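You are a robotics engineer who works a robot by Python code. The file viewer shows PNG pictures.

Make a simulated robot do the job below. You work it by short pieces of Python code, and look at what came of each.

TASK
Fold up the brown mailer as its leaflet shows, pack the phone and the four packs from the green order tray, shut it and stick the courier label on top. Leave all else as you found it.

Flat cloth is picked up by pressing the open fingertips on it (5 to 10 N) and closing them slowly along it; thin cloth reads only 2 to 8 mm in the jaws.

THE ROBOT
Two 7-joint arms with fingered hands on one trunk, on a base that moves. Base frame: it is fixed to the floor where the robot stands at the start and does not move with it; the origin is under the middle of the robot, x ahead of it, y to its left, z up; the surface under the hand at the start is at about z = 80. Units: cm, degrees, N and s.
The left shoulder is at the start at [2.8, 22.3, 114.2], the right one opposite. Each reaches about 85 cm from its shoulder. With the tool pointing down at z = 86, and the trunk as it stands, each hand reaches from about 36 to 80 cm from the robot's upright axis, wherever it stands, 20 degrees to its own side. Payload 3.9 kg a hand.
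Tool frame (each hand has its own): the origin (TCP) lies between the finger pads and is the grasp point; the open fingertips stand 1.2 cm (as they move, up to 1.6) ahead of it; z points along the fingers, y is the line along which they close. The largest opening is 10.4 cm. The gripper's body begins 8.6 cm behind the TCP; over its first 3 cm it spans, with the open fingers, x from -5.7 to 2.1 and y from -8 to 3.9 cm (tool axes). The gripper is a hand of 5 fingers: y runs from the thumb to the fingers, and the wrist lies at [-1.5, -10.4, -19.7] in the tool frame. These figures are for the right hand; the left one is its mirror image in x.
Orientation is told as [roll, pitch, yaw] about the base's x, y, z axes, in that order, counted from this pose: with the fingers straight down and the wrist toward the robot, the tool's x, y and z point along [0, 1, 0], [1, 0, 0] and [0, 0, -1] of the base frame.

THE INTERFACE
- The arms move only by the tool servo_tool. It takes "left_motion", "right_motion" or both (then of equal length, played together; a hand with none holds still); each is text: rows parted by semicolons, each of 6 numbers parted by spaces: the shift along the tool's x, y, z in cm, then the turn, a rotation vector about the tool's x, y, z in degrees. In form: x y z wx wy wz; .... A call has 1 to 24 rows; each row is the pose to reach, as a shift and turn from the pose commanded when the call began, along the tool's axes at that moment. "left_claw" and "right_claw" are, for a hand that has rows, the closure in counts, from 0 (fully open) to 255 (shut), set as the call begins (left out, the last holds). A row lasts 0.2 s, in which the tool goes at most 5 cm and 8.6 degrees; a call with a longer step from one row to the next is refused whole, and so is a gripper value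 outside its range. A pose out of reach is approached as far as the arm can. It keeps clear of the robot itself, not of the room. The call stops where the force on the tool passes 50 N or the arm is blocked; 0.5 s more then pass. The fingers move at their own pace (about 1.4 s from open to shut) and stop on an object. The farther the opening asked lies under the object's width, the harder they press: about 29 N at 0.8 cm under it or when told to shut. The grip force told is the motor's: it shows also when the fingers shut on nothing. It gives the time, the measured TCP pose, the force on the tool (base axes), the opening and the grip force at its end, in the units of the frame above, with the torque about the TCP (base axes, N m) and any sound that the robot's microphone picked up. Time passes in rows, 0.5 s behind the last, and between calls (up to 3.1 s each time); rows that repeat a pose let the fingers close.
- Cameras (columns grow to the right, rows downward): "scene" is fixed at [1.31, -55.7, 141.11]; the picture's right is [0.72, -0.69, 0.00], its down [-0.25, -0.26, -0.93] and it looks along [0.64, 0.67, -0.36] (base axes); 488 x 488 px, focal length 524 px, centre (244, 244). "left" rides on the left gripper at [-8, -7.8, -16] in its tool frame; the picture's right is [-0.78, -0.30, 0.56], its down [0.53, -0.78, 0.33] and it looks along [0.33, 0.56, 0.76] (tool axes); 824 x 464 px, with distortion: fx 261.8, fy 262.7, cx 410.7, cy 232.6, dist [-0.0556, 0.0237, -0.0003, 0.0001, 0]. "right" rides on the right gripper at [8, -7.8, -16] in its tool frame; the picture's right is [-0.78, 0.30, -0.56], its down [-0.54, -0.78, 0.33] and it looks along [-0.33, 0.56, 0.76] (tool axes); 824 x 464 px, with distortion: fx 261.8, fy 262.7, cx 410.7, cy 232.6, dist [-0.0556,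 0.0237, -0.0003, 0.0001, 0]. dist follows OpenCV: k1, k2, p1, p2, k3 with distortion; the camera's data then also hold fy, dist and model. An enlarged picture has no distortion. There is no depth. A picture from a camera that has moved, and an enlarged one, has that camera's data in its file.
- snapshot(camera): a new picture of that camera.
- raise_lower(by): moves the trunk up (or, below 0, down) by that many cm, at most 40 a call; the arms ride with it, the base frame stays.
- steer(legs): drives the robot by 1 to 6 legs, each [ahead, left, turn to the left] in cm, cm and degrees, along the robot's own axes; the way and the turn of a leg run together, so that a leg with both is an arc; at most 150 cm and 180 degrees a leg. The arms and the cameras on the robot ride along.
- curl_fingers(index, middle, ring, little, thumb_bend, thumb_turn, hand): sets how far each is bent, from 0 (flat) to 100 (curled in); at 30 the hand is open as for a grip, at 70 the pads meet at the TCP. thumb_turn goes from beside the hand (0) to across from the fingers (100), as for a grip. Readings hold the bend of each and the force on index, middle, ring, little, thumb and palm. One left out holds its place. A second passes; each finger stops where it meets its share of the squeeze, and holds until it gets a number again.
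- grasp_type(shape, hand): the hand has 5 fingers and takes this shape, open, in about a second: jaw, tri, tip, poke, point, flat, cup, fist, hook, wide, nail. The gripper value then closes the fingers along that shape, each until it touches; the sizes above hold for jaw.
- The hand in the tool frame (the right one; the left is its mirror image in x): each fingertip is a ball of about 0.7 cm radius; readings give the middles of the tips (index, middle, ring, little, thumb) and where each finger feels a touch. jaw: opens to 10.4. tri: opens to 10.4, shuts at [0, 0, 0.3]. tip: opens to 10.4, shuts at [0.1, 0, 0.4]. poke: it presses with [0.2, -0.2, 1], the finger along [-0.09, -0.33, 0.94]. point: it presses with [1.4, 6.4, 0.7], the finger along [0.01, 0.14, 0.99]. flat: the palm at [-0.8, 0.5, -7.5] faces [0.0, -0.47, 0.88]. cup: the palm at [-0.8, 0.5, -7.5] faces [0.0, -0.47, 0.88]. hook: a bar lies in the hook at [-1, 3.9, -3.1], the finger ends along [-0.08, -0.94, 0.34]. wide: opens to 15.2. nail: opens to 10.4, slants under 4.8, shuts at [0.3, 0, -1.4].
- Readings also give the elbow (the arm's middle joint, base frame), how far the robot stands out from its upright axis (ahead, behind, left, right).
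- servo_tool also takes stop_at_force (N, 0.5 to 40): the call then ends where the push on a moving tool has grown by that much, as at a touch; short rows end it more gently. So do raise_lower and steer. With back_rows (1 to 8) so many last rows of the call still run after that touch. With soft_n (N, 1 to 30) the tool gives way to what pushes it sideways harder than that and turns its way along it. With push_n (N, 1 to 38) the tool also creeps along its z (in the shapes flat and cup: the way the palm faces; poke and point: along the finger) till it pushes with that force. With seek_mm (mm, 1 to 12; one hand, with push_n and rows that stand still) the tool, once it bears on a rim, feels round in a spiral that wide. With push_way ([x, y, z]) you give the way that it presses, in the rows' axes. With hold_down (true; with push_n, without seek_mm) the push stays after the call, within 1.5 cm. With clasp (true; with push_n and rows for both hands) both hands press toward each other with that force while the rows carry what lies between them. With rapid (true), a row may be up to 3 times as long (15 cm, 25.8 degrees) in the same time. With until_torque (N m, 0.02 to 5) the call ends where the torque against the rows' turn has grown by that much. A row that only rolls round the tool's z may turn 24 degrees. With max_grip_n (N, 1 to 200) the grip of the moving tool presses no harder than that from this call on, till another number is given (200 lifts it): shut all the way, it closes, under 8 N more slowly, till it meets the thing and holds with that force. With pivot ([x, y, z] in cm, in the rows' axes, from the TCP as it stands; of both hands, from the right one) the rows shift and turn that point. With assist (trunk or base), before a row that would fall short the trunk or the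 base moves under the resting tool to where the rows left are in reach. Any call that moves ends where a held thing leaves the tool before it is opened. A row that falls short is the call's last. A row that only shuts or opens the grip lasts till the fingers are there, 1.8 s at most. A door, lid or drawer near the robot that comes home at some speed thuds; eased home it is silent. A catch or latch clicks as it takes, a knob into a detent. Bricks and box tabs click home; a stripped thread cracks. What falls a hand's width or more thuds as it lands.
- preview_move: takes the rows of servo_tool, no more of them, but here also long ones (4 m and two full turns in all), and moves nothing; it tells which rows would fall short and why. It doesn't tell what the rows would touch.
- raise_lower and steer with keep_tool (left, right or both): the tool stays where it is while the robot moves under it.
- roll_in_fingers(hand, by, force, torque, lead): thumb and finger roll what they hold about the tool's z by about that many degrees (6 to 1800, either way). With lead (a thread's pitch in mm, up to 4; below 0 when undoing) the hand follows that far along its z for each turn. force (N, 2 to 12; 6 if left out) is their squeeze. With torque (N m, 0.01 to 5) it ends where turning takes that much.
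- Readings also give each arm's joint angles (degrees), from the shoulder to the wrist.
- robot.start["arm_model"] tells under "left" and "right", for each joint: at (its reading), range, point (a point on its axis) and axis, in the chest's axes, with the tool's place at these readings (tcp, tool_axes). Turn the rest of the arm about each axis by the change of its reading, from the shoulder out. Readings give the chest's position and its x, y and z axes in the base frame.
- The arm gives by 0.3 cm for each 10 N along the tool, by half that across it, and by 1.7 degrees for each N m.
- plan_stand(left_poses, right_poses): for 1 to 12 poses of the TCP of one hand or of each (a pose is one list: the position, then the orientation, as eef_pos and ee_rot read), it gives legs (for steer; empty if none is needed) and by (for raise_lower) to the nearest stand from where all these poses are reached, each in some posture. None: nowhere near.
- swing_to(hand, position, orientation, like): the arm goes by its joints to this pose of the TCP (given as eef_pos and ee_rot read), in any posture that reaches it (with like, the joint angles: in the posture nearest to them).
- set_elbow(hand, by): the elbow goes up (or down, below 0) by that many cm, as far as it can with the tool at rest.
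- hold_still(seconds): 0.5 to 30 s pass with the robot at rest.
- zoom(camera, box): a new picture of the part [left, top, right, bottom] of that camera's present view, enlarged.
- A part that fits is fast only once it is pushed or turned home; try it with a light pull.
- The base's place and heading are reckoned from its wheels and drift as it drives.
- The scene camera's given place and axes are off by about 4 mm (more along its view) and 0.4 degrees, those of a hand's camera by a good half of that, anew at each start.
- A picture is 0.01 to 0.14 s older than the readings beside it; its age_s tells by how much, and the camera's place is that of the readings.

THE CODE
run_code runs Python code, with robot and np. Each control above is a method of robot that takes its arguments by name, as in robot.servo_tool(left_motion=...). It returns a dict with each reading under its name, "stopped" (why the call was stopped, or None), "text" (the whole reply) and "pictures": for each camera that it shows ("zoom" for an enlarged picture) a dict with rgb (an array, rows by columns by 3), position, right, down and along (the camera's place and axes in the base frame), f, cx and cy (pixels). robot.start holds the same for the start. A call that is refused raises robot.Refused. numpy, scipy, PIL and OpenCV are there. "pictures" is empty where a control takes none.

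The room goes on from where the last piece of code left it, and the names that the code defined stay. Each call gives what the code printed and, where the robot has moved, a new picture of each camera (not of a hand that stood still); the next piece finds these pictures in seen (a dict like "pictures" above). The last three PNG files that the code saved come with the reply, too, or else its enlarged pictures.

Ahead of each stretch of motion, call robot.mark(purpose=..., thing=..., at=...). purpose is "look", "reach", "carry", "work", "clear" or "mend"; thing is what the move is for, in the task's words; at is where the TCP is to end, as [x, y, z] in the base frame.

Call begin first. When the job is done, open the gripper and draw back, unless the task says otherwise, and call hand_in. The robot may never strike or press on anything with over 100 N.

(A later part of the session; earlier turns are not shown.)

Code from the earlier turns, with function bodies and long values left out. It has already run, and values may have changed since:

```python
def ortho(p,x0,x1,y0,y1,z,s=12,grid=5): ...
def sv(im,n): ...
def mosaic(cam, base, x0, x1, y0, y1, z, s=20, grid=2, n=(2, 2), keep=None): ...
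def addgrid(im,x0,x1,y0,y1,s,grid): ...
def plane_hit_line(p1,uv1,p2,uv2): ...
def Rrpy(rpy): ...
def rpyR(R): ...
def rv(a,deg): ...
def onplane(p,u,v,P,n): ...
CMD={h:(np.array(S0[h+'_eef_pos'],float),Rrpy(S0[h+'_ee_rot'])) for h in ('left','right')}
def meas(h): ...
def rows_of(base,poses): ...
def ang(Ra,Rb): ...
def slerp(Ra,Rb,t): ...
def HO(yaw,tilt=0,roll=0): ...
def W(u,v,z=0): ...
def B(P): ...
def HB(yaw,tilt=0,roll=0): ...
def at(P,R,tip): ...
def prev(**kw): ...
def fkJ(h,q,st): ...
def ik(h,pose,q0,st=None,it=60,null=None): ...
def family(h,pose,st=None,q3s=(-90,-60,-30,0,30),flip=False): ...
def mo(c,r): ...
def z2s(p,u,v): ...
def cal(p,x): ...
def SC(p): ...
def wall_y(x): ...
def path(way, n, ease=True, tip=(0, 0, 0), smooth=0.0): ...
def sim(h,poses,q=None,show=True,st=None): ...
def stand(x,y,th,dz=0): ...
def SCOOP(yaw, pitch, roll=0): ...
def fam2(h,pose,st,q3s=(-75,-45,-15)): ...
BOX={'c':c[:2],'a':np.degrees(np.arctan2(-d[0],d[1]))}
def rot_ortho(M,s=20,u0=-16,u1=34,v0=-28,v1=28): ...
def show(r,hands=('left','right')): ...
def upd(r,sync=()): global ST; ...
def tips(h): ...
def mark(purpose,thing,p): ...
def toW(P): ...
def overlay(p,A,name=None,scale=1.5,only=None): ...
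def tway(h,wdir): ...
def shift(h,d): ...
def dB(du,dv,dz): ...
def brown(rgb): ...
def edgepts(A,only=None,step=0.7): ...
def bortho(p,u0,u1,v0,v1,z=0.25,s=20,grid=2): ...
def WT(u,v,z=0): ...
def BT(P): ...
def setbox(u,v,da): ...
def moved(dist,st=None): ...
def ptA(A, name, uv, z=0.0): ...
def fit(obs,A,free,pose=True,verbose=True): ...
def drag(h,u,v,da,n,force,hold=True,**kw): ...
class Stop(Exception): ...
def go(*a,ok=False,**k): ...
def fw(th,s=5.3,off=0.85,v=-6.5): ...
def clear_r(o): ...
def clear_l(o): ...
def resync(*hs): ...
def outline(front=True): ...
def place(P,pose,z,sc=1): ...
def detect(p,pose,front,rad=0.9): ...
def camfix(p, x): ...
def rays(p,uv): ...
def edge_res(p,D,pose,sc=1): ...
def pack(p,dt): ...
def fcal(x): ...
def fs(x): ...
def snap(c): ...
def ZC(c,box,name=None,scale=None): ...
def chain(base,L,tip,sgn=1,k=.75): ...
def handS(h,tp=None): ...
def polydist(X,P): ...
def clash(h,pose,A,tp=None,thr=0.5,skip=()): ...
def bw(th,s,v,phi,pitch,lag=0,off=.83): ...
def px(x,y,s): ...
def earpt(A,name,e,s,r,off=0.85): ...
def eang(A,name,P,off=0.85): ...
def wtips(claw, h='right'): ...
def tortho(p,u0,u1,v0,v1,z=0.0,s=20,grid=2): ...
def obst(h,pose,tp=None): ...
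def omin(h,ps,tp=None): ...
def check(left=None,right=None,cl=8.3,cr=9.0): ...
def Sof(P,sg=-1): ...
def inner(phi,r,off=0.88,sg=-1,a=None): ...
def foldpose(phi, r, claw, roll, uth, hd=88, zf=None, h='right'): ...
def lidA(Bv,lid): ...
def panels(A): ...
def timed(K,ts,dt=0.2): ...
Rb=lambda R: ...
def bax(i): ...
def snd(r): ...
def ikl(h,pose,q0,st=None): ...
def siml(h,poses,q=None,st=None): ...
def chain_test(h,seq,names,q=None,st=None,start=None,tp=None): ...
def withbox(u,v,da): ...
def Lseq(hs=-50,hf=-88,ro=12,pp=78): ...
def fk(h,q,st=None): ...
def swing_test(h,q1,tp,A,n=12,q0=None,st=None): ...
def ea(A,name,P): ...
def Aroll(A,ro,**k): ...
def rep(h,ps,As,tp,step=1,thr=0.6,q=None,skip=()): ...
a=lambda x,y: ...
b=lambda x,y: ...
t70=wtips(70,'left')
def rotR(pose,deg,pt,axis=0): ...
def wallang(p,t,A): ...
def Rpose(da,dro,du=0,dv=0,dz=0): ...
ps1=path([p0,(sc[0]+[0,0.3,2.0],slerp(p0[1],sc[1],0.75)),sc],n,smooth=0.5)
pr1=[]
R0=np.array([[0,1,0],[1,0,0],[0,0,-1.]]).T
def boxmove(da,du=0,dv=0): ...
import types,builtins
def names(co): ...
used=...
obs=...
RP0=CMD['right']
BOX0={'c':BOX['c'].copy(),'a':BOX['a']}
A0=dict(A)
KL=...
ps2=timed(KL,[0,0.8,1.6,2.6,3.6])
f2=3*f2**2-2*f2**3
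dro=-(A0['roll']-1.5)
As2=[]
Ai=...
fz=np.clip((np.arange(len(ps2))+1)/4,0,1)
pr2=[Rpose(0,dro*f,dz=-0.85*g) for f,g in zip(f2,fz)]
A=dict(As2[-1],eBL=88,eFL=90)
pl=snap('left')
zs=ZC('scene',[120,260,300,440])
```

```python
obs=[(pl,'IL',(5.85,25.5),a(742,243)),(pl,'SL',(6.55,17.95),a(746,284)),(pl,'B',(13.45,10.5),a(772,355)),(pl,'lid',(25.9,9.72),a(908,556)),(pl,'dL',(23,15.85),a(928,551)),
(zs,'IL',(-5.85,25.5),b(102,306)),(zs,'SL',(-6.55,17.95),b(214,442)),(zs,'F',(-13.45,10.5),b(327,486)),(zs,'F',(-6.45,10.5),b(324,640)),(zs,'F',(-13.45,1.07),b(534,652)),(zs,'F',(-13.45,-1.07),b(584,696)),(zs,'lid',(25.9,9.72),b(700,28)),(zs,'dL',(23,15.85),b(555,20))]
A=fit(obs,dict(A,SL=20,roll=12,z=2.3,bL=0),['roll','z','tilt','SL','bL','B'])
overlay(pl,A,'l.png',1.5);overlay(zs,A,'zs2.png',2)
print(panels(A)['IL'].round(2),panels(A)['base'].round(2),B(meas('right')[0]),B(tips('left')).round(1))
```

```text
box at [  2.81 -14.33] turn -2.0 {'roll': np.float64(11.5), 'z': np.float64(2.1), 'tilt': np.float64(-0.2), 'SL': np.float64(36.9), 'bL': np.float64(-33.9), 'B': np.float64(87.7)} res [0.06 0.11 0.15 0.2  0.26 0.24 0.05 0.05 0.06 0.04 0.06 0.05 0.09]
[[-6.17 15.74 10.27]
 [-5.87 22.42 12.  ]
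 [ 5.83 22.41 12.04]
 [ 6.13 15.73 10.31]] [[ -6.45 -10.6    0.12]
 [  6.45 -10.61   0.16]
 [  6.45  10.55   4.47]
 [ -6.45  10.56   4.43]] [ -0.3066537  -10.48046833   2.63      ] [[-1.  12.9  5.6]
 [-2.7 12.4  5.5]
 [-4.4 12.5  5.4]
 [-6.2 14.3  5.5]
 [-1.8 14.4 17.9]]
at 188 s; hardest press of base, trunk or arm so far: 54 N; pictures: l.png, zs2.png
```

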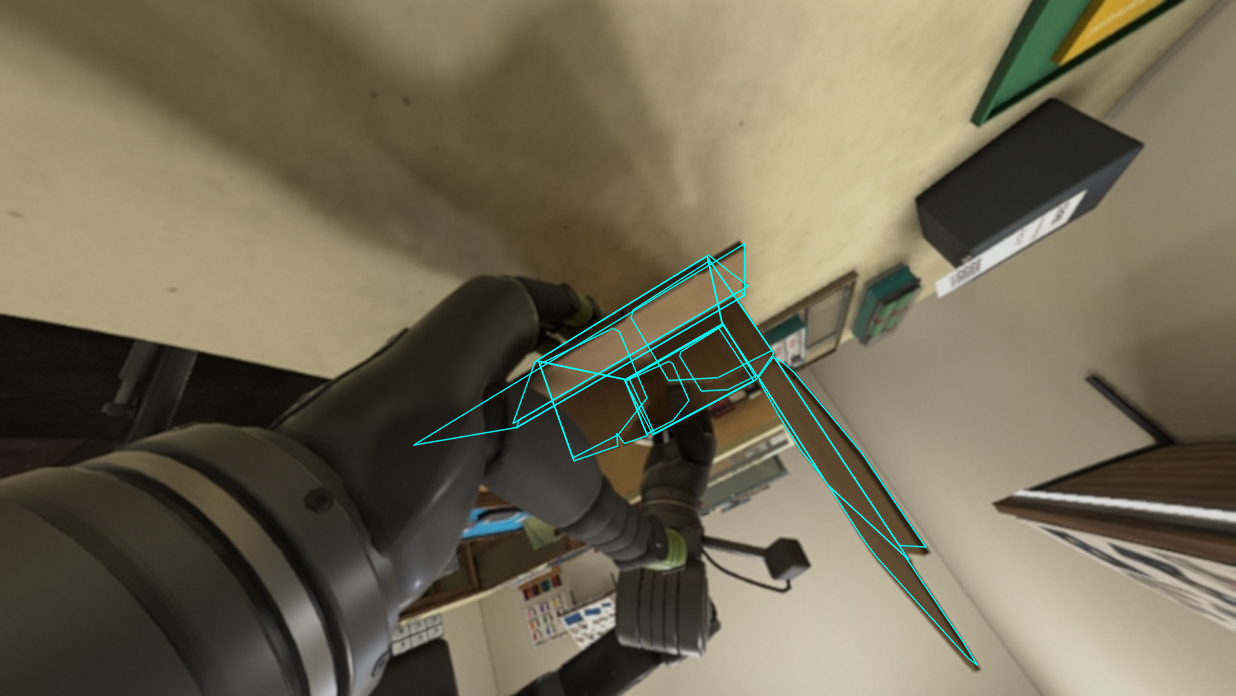

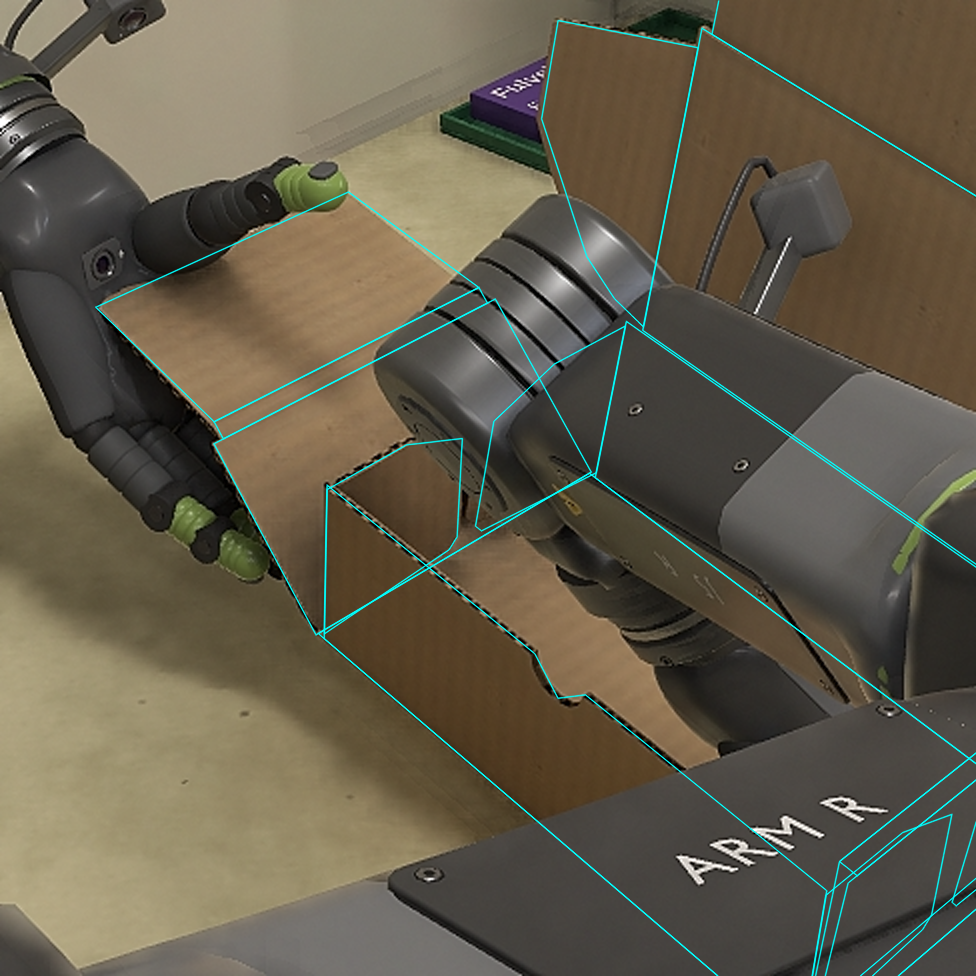

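```python
resync('left');p0=CMD['left']
print(B(p0[0]+t70@p0[1].T).round(1),ang(p0[1],SCOOP(-82,-9)))
KL=[p0,at(W(-1.0,17.0,7.2),SCOOP(-76,-6),t70[0]),at(W(-0.6,16.6,10.0),SCOOP(-76,-4),t70[0]),at(W(0,13.6,10.4),SCOOP(-82,-6),t70[0]),at(W(0.4,12.0,8.3),SCOOP(-85,-9),t70[0]),at(W(0.5,11.9,5.6),SCOOP(-86,-9),t70[0])]
ps3=timed(KL,[0,0.8,1.4,2.2,2.8,3.4])
def mind(h,pose,A,tp,pan,parts):
    nm,P,r=handS(h,tp);X=B(pose[0]+P@pose[1].T);Q=panels(A)[pan]-[0,0,.07];d=polydist(X,Q)-r-.13
    return min(d[i] for i in range(len(nm)) if nm[i].startswith(parts))
for ro in (2,5,8):
    out=[]
    for p in ps3:
        Ai=Aroll(dict(A,bL=0),ro);Ai['SL']=min(90,max(0,wallang(p,t70,Ai)));out.append((round(Ai['SL']),round(mind('left',p,Ai,t70,'IL',('palm','thumb'))-0.3,1)))
    print(ro,[(x,float(y)) for x,y in out])
print([obst('left',p,t70) for p in ps3]);check(left=ps3);
```

```text
[[-1.  12.9  5.5]
 [-2.6 12.5  5.5]
 [-4.4 12.6  5.3]
 [-6.2 14.2  5.5]
 [-2.  14.6 18. ]] 1.5975536273119992
2 [(68, 2.0), (61, 2.6), (56, 3.4), (52, 4.0), (56, 4.4), (59, 4.8), (62, 5.1), (66, 5.5), (70, 5.9), (74, 6.3), (78, 6.4), (81, 5.8), (84, 5.2), (87, 4.8), (87, 4.1), (88, 3.4), (88, 2.8)]
5 [(60, 0.9), (53, 1.6), (47, 2.6), (43, 3.3), (48, 3.8), (53, 4.3), (56, 4.6), (60, 5.1), (65, 5.2), (69, 5.2), (74, 5.3), (77, 4.7), (80, 4.1), (84, 3.8), (84, 3.1), (84, 2.5), (84, 2.0)]
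8 [(49, -0.2), (42, 0.8), (37, 1.8), (34, 2.5), (40, 3.1), (45, 3.6), (49, 4.1), (54, 4.4), (59, 4.2), (64, 4.1), (69, 4.2), (72, 3.5), (75, 3.0), (80, 2.8), (80, 2.2), (79, 1.6), (79, 1.3)]
[('table', 4.4), ('wall', 4.1), ('wall', 3.3), ('wall', 2.6), ('wall', 2.9), ('wall', 3.2), ('wall', 3.5), ('wall', 3.9), ('wall', 4.4), ('wall', 4.9), ('wall', 5.4), ('wall', 5.6), ('wall', 5.9), ('wall', 6.1), ('table', 5.8), ('table', 4.9), ('table', 4.0)]
  check left err 0.02 clear 15.6 q [  58   11   -7   43   75 -101   92] elbow [21. 23. 97.]
at 188 s; hardest press of base, trunk or arm so far: 54 N; pictures: scene
```

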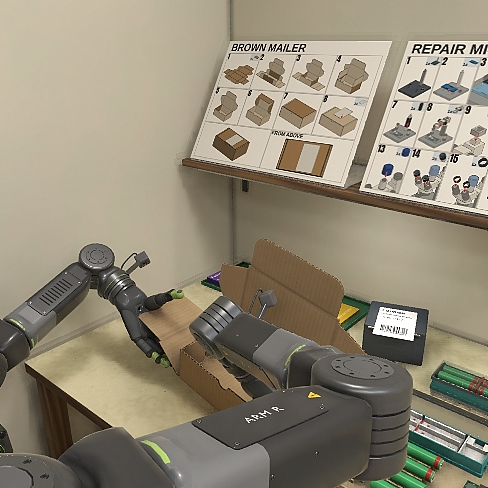

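```python
mark('mend','left side wall of the mailer',ps3[10][0])
r=go(left=ps3[:11],ok=True);show(r,['right'])
A=Aroll(dict(A,bL=0,SL=72),5)
pl=snap('left');overlay(pl,A,'l.png',1.5)
zs=ZC('scene',[120,260,300,440]);overlay(zs,A,'zs2.png',2)
```

```text
[left off [ 0.2  -0.35  0.09] 1.0 deg]
t 190.5 stopped=None
 L box[-0.51 13.81 16.74] rot[176.9, 83.3, -82.5] F[1.1, 3.1, 0.8] T[0.2, -0.02, -0.01] open 10.97 grip 0.0 ff[0.1, 1.4, 0.0, 0.1, 1.6, 0.0]
    q[  57   13   -5   56   75 -104  105] elbow[20.1, 24.1, 96.5]
 extra {'left_touch': [None, [1.19, 5.87, 0.79], None, None, [-0.52, -2.56, -6.59]], 'right_touch': [[0.49, 0.96, 0.35], [-0.95, 0.62, 0.23], [-2.6, 0.18, -0.1], None, [0.15, -0.06, 0.02]], "left joints allow a turn about the tool's z of": [160.0, -30.0], 'hardest press of base, trunk or arm so far': '54 N', 'stops so far': 1}
t 190.5 stopped=None
 R box[ -0.43 -10.39   2.39] rot[19.7, 7.0, -77.0] F[-1.5, -6.7, 14.6] T[-0.04, -0.06, 0.01] open 0.99 grip 29.3 ff[17.3, 7.4, 2.7, 0.1, 26.9, 0.0]
    q[  82   20  -96   84 -128  101  -17] elbow[37.63, -34.33, 107.34]
 extra {'left_touch': [None, [1.19, 5.87, 0.79], None, None, [-0.52, -2.56, -6.59]], 'right_touch': [[0.49, 0.96, 0.35], [-0.95, 0.62, 0.23], [-2.6, 0.18, -0.1], None, [0.15, -0.06, 0.02]], "left joints allow a turn about the tool's z of": [160.0, -30.0], 'hardest press of base, trunk or arm so far': '54 N', 'stops so far': 1}
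at 191 s; hardest press of base, trunk or arm so far: 54 N; pictures: scene, left, l.png, zs2.png
```

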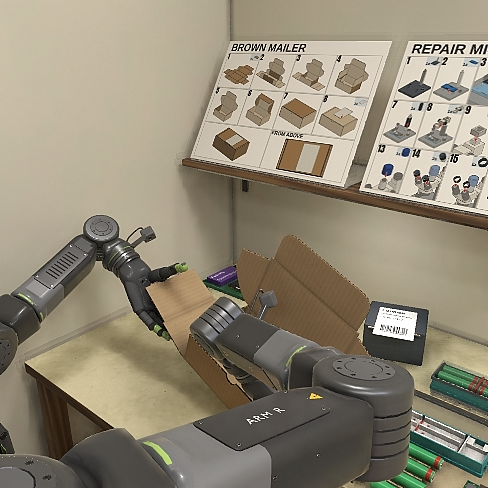

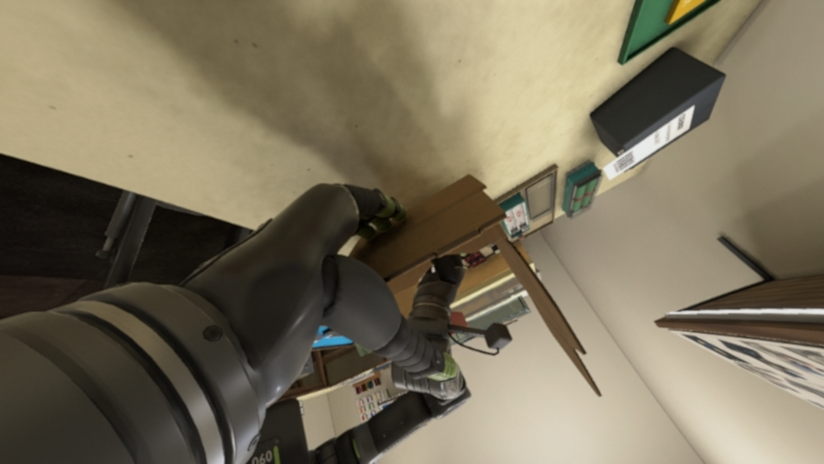

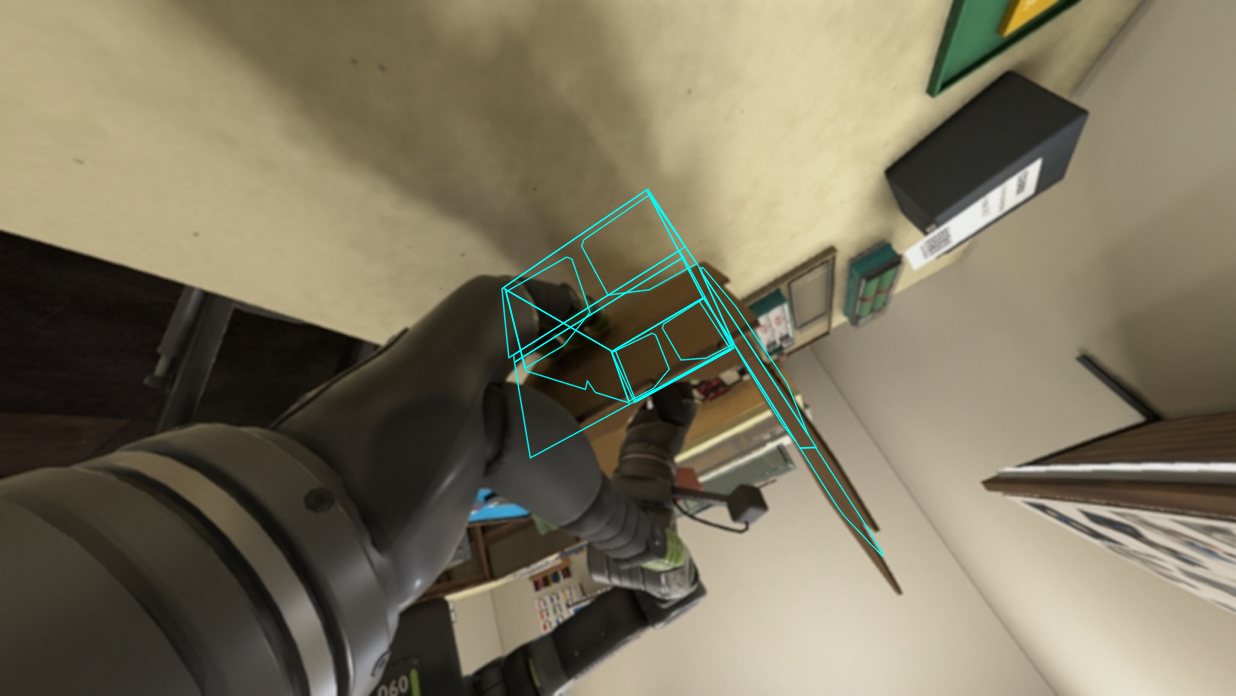

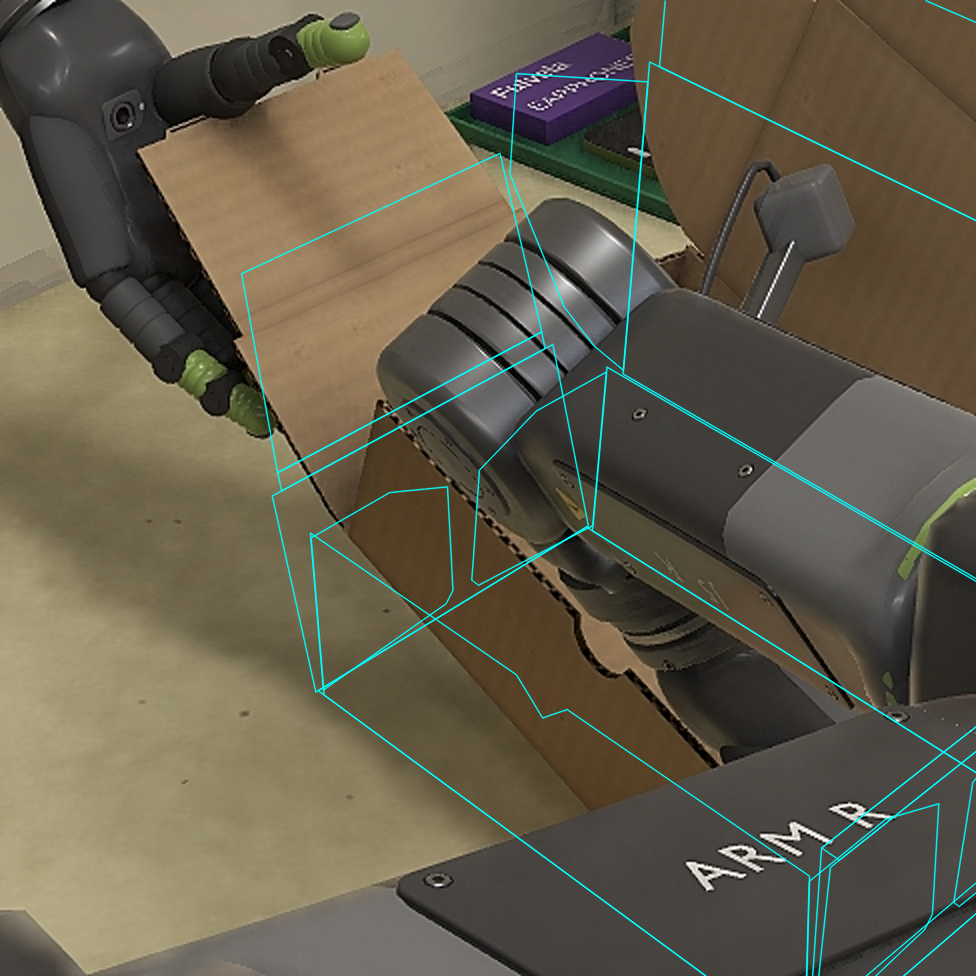

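```python
obs=[(pl,'IL',(5.85,25.5),a(759,326)),(pl,'SL',(6.55,17.95),a(706,262)),(pl,'lid',(25.9,9.72),a(862,520)),(pl,'dL',(23,15.85),a(878,528)),
(zs,'IL',(-5.85,25.5),b(139,149)),(zs,'IL',(5.85,25.5),b(398,48)),(zs,'SL',(-6.55,17.95),b(236,340)),(zs,'SL',(6.55,17.95),b(521,208)),(zs,'F',(-13.45,10.5),b(377,403)),(zs,'F',(-6.45,10.5),b(349,537)),(zs,'F',(-13.45,1.07),b(577,614)),(zs,'F',(-13.45,-1.07),b(625,671))]
A=fit(obs[:2]+obs[4:],dict(A,SL=35,roll=22,z=4,bL=0),['roll','z','tilt','SL','bL'])
overlay(pl,A,'l.png',1.5);overlay(zs,A,'zs2.png',2)
print(panels(A)['IL'].round(2),panels(A)['base'].round(2),B(meas('right')[0]),B(CMD['right'][0]),B(tips('left')).round(1),B(tips('right')).round(1))
pr=snap('right');overlay(pr,A,'r.png',1.5)
```

```text
box at [  3.17 -14.41] turn -3.0 {'roll': np.float64(22.6), 'z': np.float64(3.8), 'tilt': np.float64(1.5), 'SL': np.float64(20.8), 'bL': np.float64(2.7)} res [0.11 0.71 0.17 0.06 0.36 0.49 0.07 0.21 0.1  0.13]
[[-6.07 15.52 13.68]
 [-5.7  20.29 18.65]
 [ 5.99 20.41 18.38]
 [ 6.22 15.64 13.39]] [[ -6.44 -10.08   0.  ]
 [  6.45  -9.95  -0.3 ]
 [  6.45   9.98   8.02]
 [ -6.44   9.85   8.32]] [ -0.60317539 -10.33449955   2.39      ] [ -0.69939994 -10.35465891   2.09183949] [[-0.5 13.2 10.6]
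 [-2.2 12.7 10.5]
 [-3.8 12.9 10.5]
 [-5.6 14.7 10.6]
 [-1.2 14.6 22.9]] [[  0.2 -11.6   2. ]
 [ -1.4 -11.6   1.6]
 [ -3.  -11.4   1.4]
 [ -4.8 -12.5   2. ]
 [ -0.5  -9.8   2.7]]
at 191 s; hardest press of base, trunk or arm so far: 54 N; pictures: l.png, zs2.png, r.png
```

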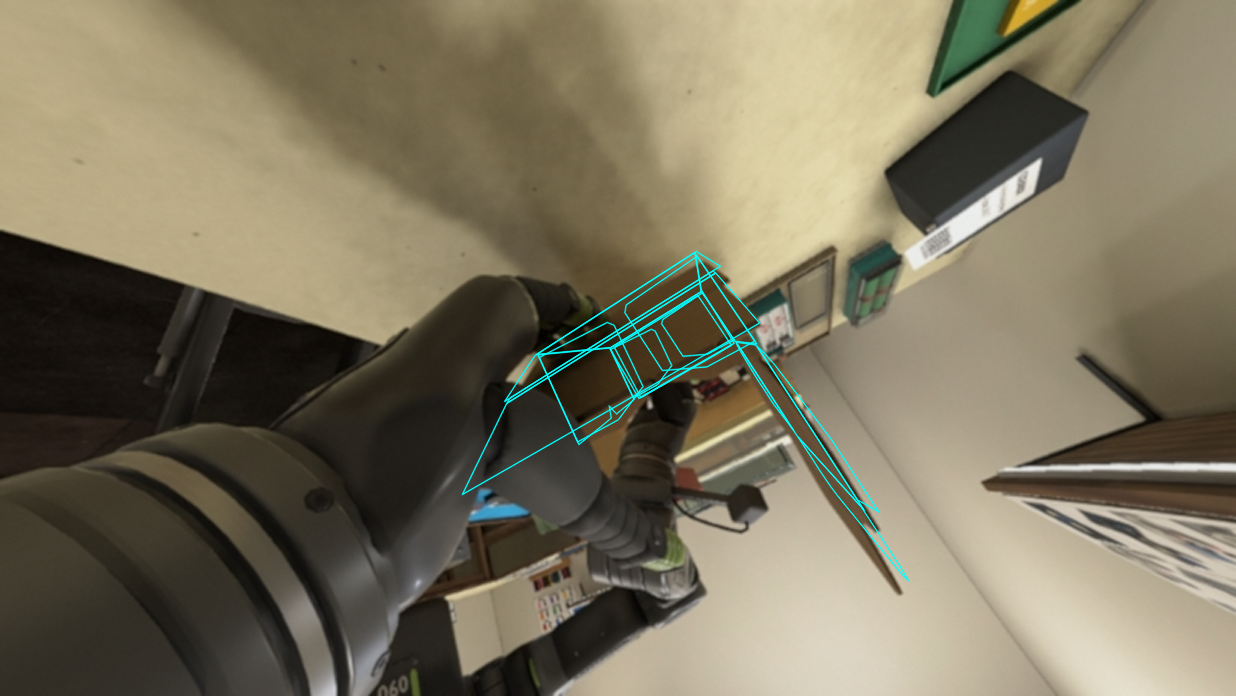

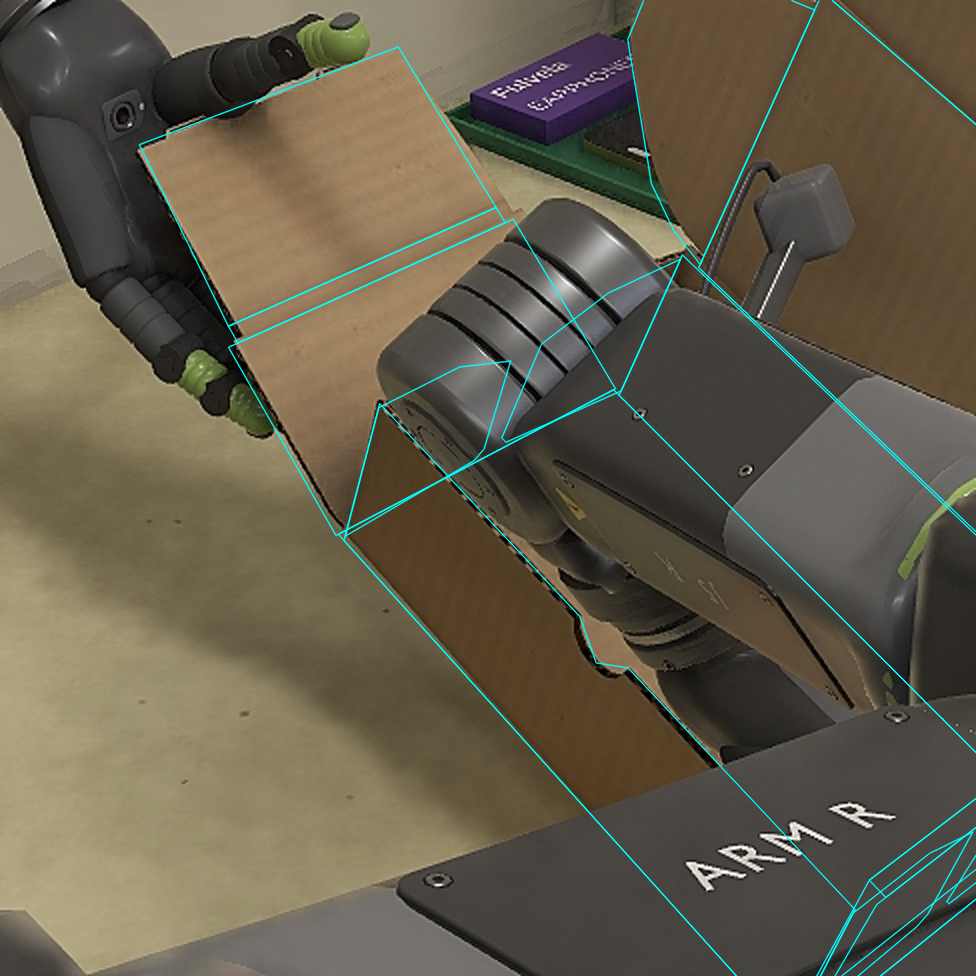

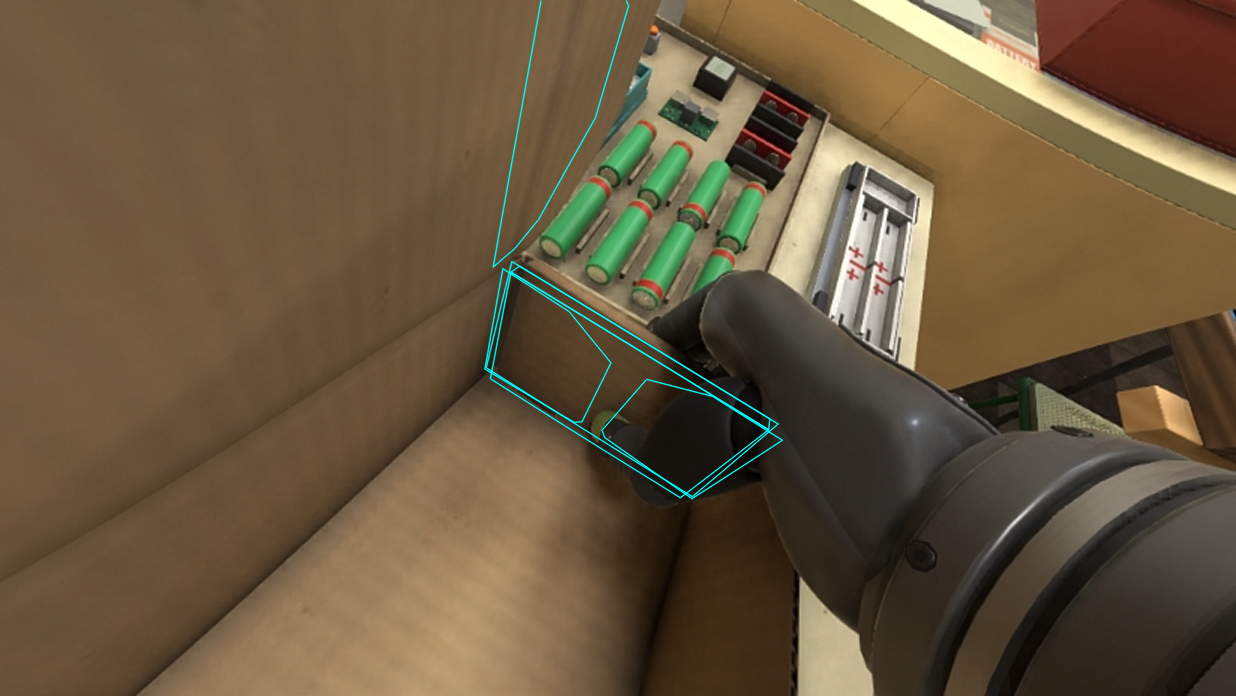

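```python
p0=CMD['left'];pR0=CMD['right']
BOX0={'c':BOX['c'].copy(),'a':BOX['a']}
DR=2.4
n=11;g=np.clip((np.arange(n)+1)/3,0,1);f=(np.arange(n)+1)/n
pr3=[]
for gi,fi in zip(g,f):
    p=rotR(pR0,-4*fi,pR0[0]);pr3.append((p[0]+bax(1)*DR*fi+[0,0,-0.5*gi],rv([0,0,1],3*fi)@p[1]))
KL=[p0,at(W(-1.0,17.5,8.3),SCOOP(-72,-2),t70[0]),at(W(-1.6,23.4,5.0),SCOOP(-56,7),t70[0])]
ps4=timed(KL,[0,1.0,2.2])
for i,p in enumerate(ps4):
    BOX['c']=BOX0['c']+bax(1)[:2]*(1.0*f[i]);ro=np.interp(i,[-1,7],[22.6,0.5]);Ai=Aroll(dict(A,bL=0,tilt=0),ro);Ai['SL']=max(5,wallang(p,t70,Ai))
    print(i,round(ro),round(Ai['SL']),obst('left',p,t70),clash('left',p,Ai,t70,thr=0.2),round(mind('left',p,Ai,t70,'IL',('palm','thumb')),1),obst('right',pr3[i]))
BOX['c']=BOX0['c'].copy()
check(left=ps4,right=pr3);
```

```text
0 20 24 ('wall', 5.0) SL/middle -0.1 SL/ring 0.1 0.6 ('table', 0.2)
1 17 28 ('wall', 4.6) SL/middle -0.0 SL/ring 0.1 1.3 ('table', 0.0)
2 14 31 ('wall', 4.2) SL/middle -0.0 SL/ring 0.0 2.0 ('table', -0.1)
3 12 35 ('wall', 3.9) SL/middle -0.0 SL/ring -0.0 rL/middle 0.1 rL/ring 0.2 2.7 ('table', -0.1)
4 9 38 ('wall', 3.5) SL/middle 0.0 SL/ring -0.0 rL/middle -0.0 rL/ring -0.0 IL/middle 0.0 IL/ring 0.1 2.9 ('table', -0.1)
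5 6 40 ('wall', 3.3) rL/ring 0.0 IL/middle 0.0 IL/ring -0.0 2.8 ('table', -0.1)
6 3 41 ('wall', 3.1) IL/middle 0.1 IL/ring -0.0 3.0 ('table', -0.1)
7 0 43 ('wall', 2.9) IL/middle 0.2 IL/ring -0.1 3.4 ('table', -0.1)
8 0 38 ('wall', 2.8) IL/middle 0.2 IL/ring -0.1 3.2 ('table', -0.1)
9 0 33 ('wall', 2.7) IL/ring -0.0 3.3 ('table', -0.1)
10 0 30 ('wall', 2.7) IL/ring 0.1 3.6 ('table', -0.1)
  check left err 0.01 clear 13.7 q [ 44  21  -3  77  62 -94 124] elbow [14. 27. 92.]
  check right err 0.01 clear 25.8 q [  82   13  -98   78 -129  102  -20] elbow [ 38. -31. 107.]
at 191 s; hardest press of base, trunk or arm so far: 54 N; pictures: scene
```

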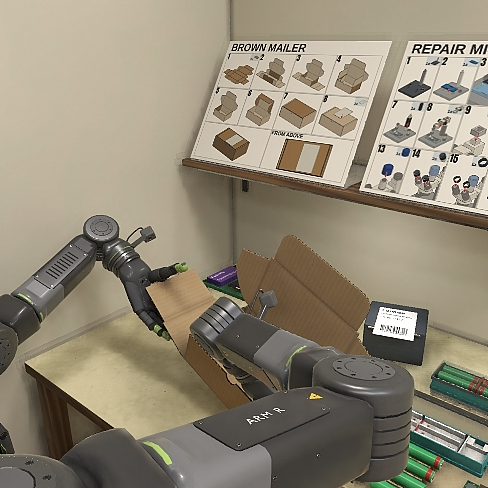

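```python
KL=[p0,at(W(-1.0,18.0,7.0),SCOOP(-71,-2),t70[0]),at(W(-1.6,23.4,4.5),SCOOP(-56,7),t70[0])]
ps4=timed(KL+[KL[-1]],[0,1.0,2.0,2.2])
print(omin('left',ps4,t70));check(left=ps4,right=pr3)
mark('mend','the mailer, set level again',ps4[-1][0])
r=go(left=ps4,right=pr3,ok=True)
BOX['c']=BOX0['c']+bax(1)[:2]*1.0
A=Aroll(dict(A,bL=0,SL=25,tilt=0),1)
pl=snap('left');overlay(pl,A,'l.png',1.5)
zs=ZC('scene',[120,260,300,440]);overlay(zs,A,'zs2.png',2)
```

```text
('wall', 2.7)
  check left err 0.02 clear 13.8 q [ 44  21  -3  77  62 -94 123] elbow [14. 27. 92.]
  check right err 0.01 clear 25.8 q [  82   13  -98   78 -129  102  -20] elbow [ 38. -31. 107.]
  [left off [-0.05 -0.68 -0.18] 1.6 deg]
  [right resynced; off by [ 0.18 -0.07  0.84]]
t 193.9 stopped=None
 L box[-1.75 21.75 10.55] rot[9.4, 84.1, 135.0] F[-0.4, 0.5, 0.0] T[0.01, 0.02, 0.01] open 10.98 grip 0.1 ff[0.2, 0.0, 0.0, 0.0, 0.0, 0.1]
    q[ 43  21  -4  76  64 -93 123] elbow[13.81, 27.41, 91.81]
 R box[-0.52 -8.04  2.43] rot[19.2, 2.6, -74.1] F[-0.8, -5.9, 19.1] T[-0.29, -0.06, -0.02] open 1.06 grip 29.3 ff[22.6, 7.0, 0.8, 0.0, 22.5, 0.0]
    q[  82   14  -98   79 -129  103  -20] elbow[37.78, -30.94, 107.48]
 extra {'right_touch': [[0.21, 1.09, 0.49], [-0.76, 0.66, 0.3], [-2.5, -0.05, -0.02], None, [0.2, -0.02, -0.08]], "left joints allow a turn about the tool's z of": [90.0, -60.0], "right joints allow a turn about the tool's z of": [240.0, -80.0], 'hardest press of base, trunk or arm so far': '54 N', 'stops so far': 1}
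at 194 s; hardest press of base, trunk or arm so far: 54 N; pictures: scene, right, left, l.png, zs2.png
```

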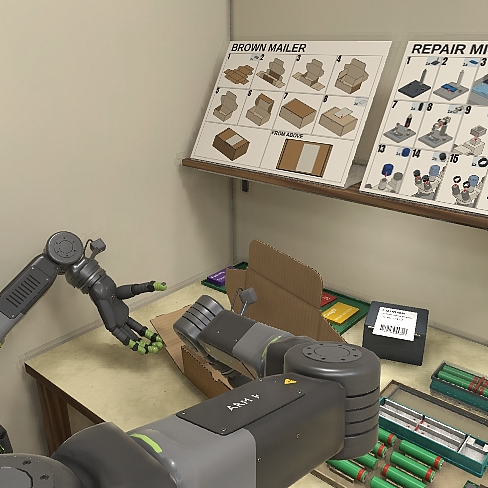

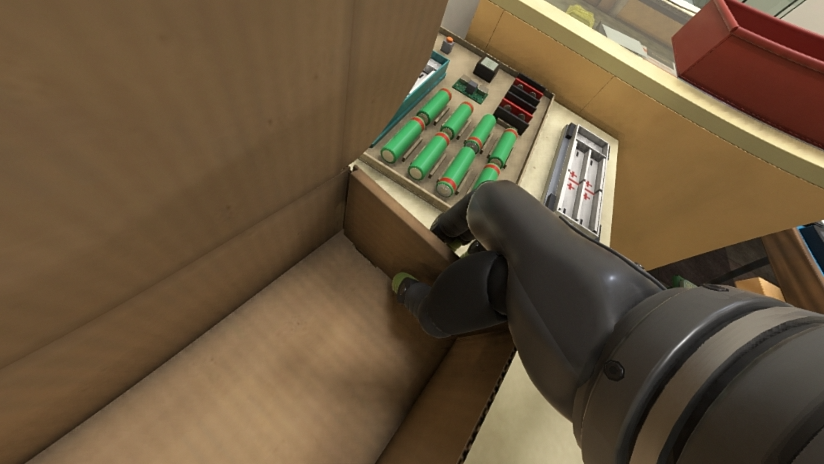

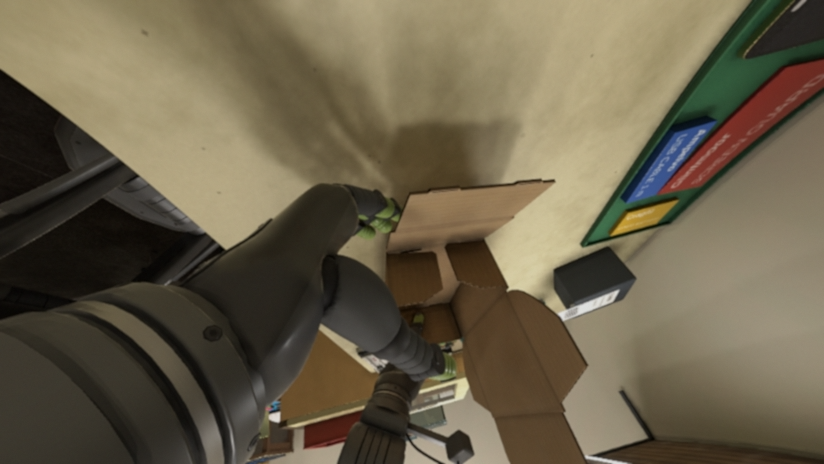

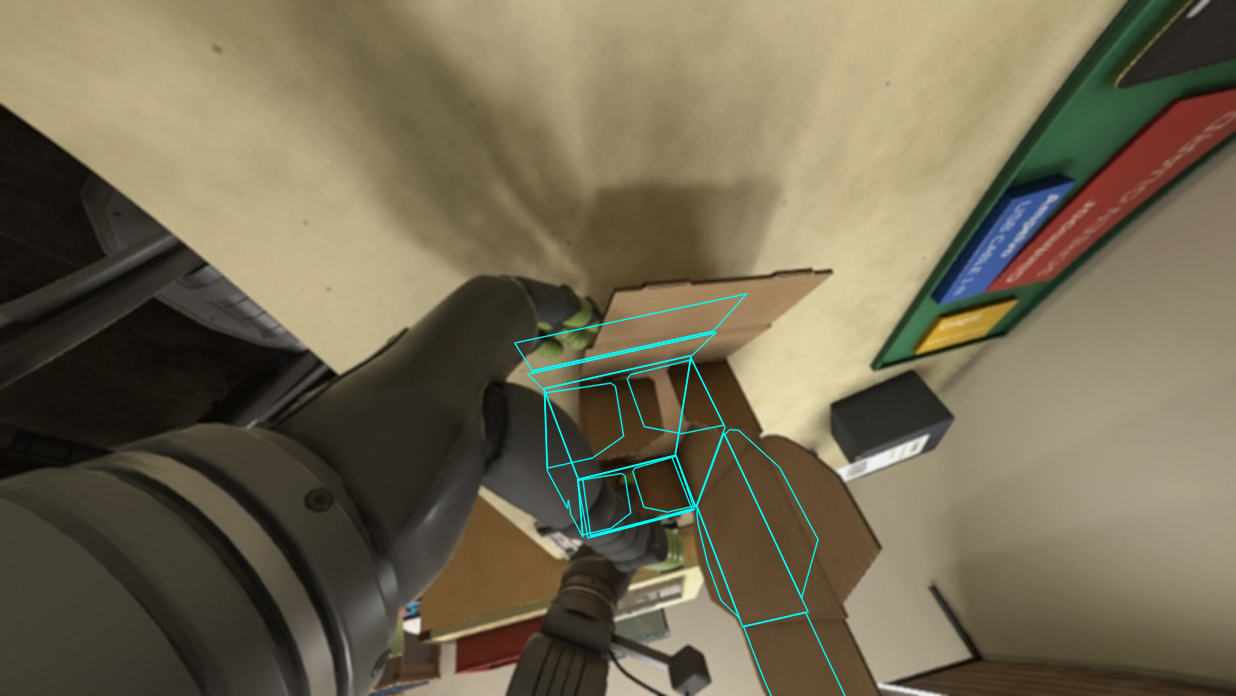

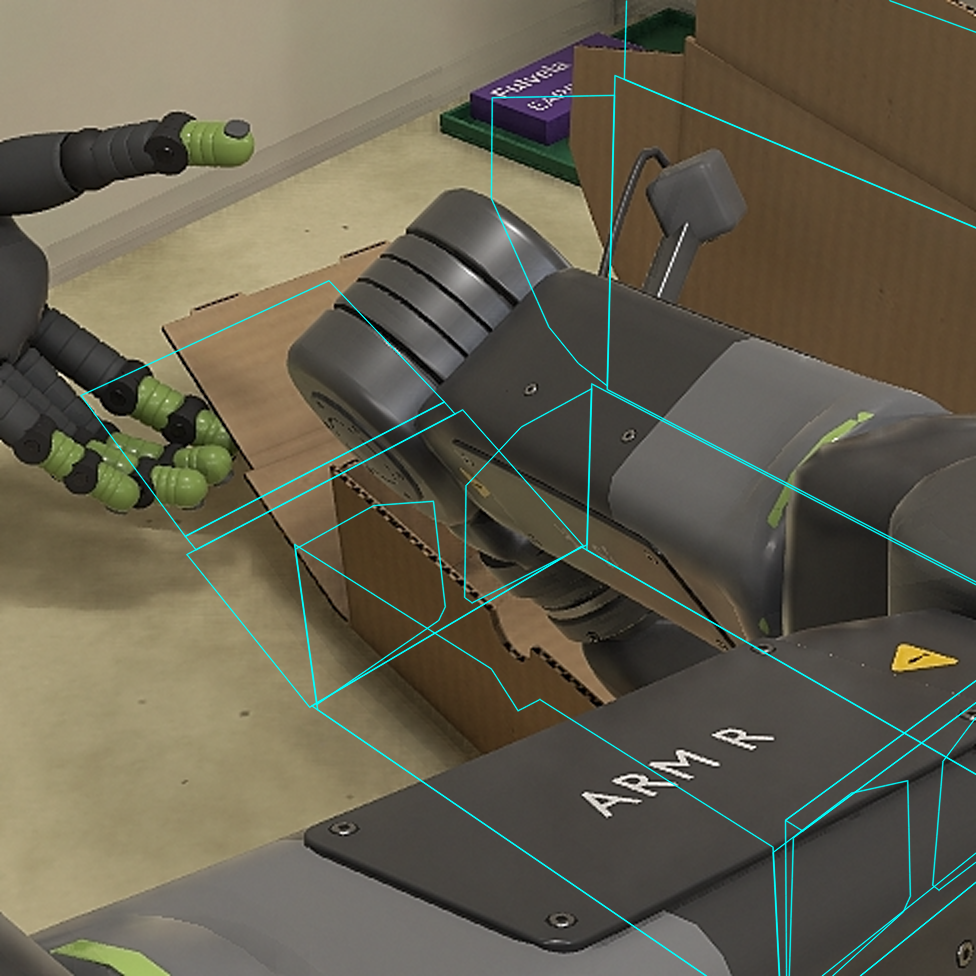

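```python
pr=snap('right')
obs=[(pl,'IL',(5.85,25.5),a(832,272)),(pl,'IL',(-5.85,25.5),a(614,291)),(pl,'SL',(6.55,17.95),a(771,325)),(pl,'B',(13.45,10.5),a(762,433)),(pl,'B',(6.45,10.5),a(727,359)),(pl,'dL',(23,15.85),a(881,547)),(pl,'lid',(25.9,9.72),a(847,616)),
(zs,'IL',(-5.85,25.5),b(163,329)),(zs,'SL',(-6.55,17.95),b(245,476)),(zs,'F',(-13.45,10.5),b(332,469)),(zs,'F',(-6.45,10.5),b(350,625)),(zs,'F',(-13.45,1.07),b(490,608)),(zs,'F',(-13.45,-1.07),b(532,652)),(zs,'lid',(25.9,9.72),b(688,38)),(zs,'dL',(23,15.85),b(574,46)),(pr,'B',(13.45,-10.3),(353,166))]
A=fit(obs,dict(A,SL=18,roll=2,z=0.4,bL=0),['roll','z','tilt','SL','bL','B','F'])
overlay(pl,A,'l.png',1.5);overlay(zs,A,'zs2.png',2);overlay(pr,A,'r.png',1.5)
print(panels(A)['IL'].round(2),panels(A)['base'].round(2),B(meas('right')[0]),B(tips('left')).round(1),B(tips('right')).round(1))
```

```text
box at [  4.66 -12.61] turn -11.5 {'roll': np.float64(3.2), 'z': np.float64(0.7), 'tilt': np.float64(-0.1), 'SL': np.float64(18.4), 'bL': np.float64(0.1), 'B': np.float64(87.8), 'F': np.float64(84.7)} res [0.13 0.1  0.08 0.1  0.19 0.04 0.12 0.05 0.08 0.04 0.11 0.1  0.19 0.05
 0.19 0.2 ]
[[-6.16 18.03  4.36]
 [-5.86 24.44  6.91]
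 [ 5.84 24.43  6.94]
 [ 6.14 18.02  4.39]] [[ -6.45 -10.79   0.26]
 [  6.45 -10.79   0.29]
 [  6.45  10.77   1.51]
 [ -6.45  10.78   1.48]] [ -0.42981666 -10.0816849    2.43      ] [[ -6.1  20.    4.4]
 [ -7.3  18.6   4.5]
 [ -8.8  17.9   4.4]
 [-11.2  18.3   4.8]
 [ -5.6  18.7  16.9]] [[  0.4 -11.2   2. ]
 [ -1.  -11.4   1.8]
 [ -2.6 -11.5   1.7]
 [ -4.1 -13.1   2.1]
 [ -0.3  -9.5   2.7]]
at 194 s; hardest press of base, trunk or arm so far: 54 N; pictures: l.png, zs2.png, r.png
```

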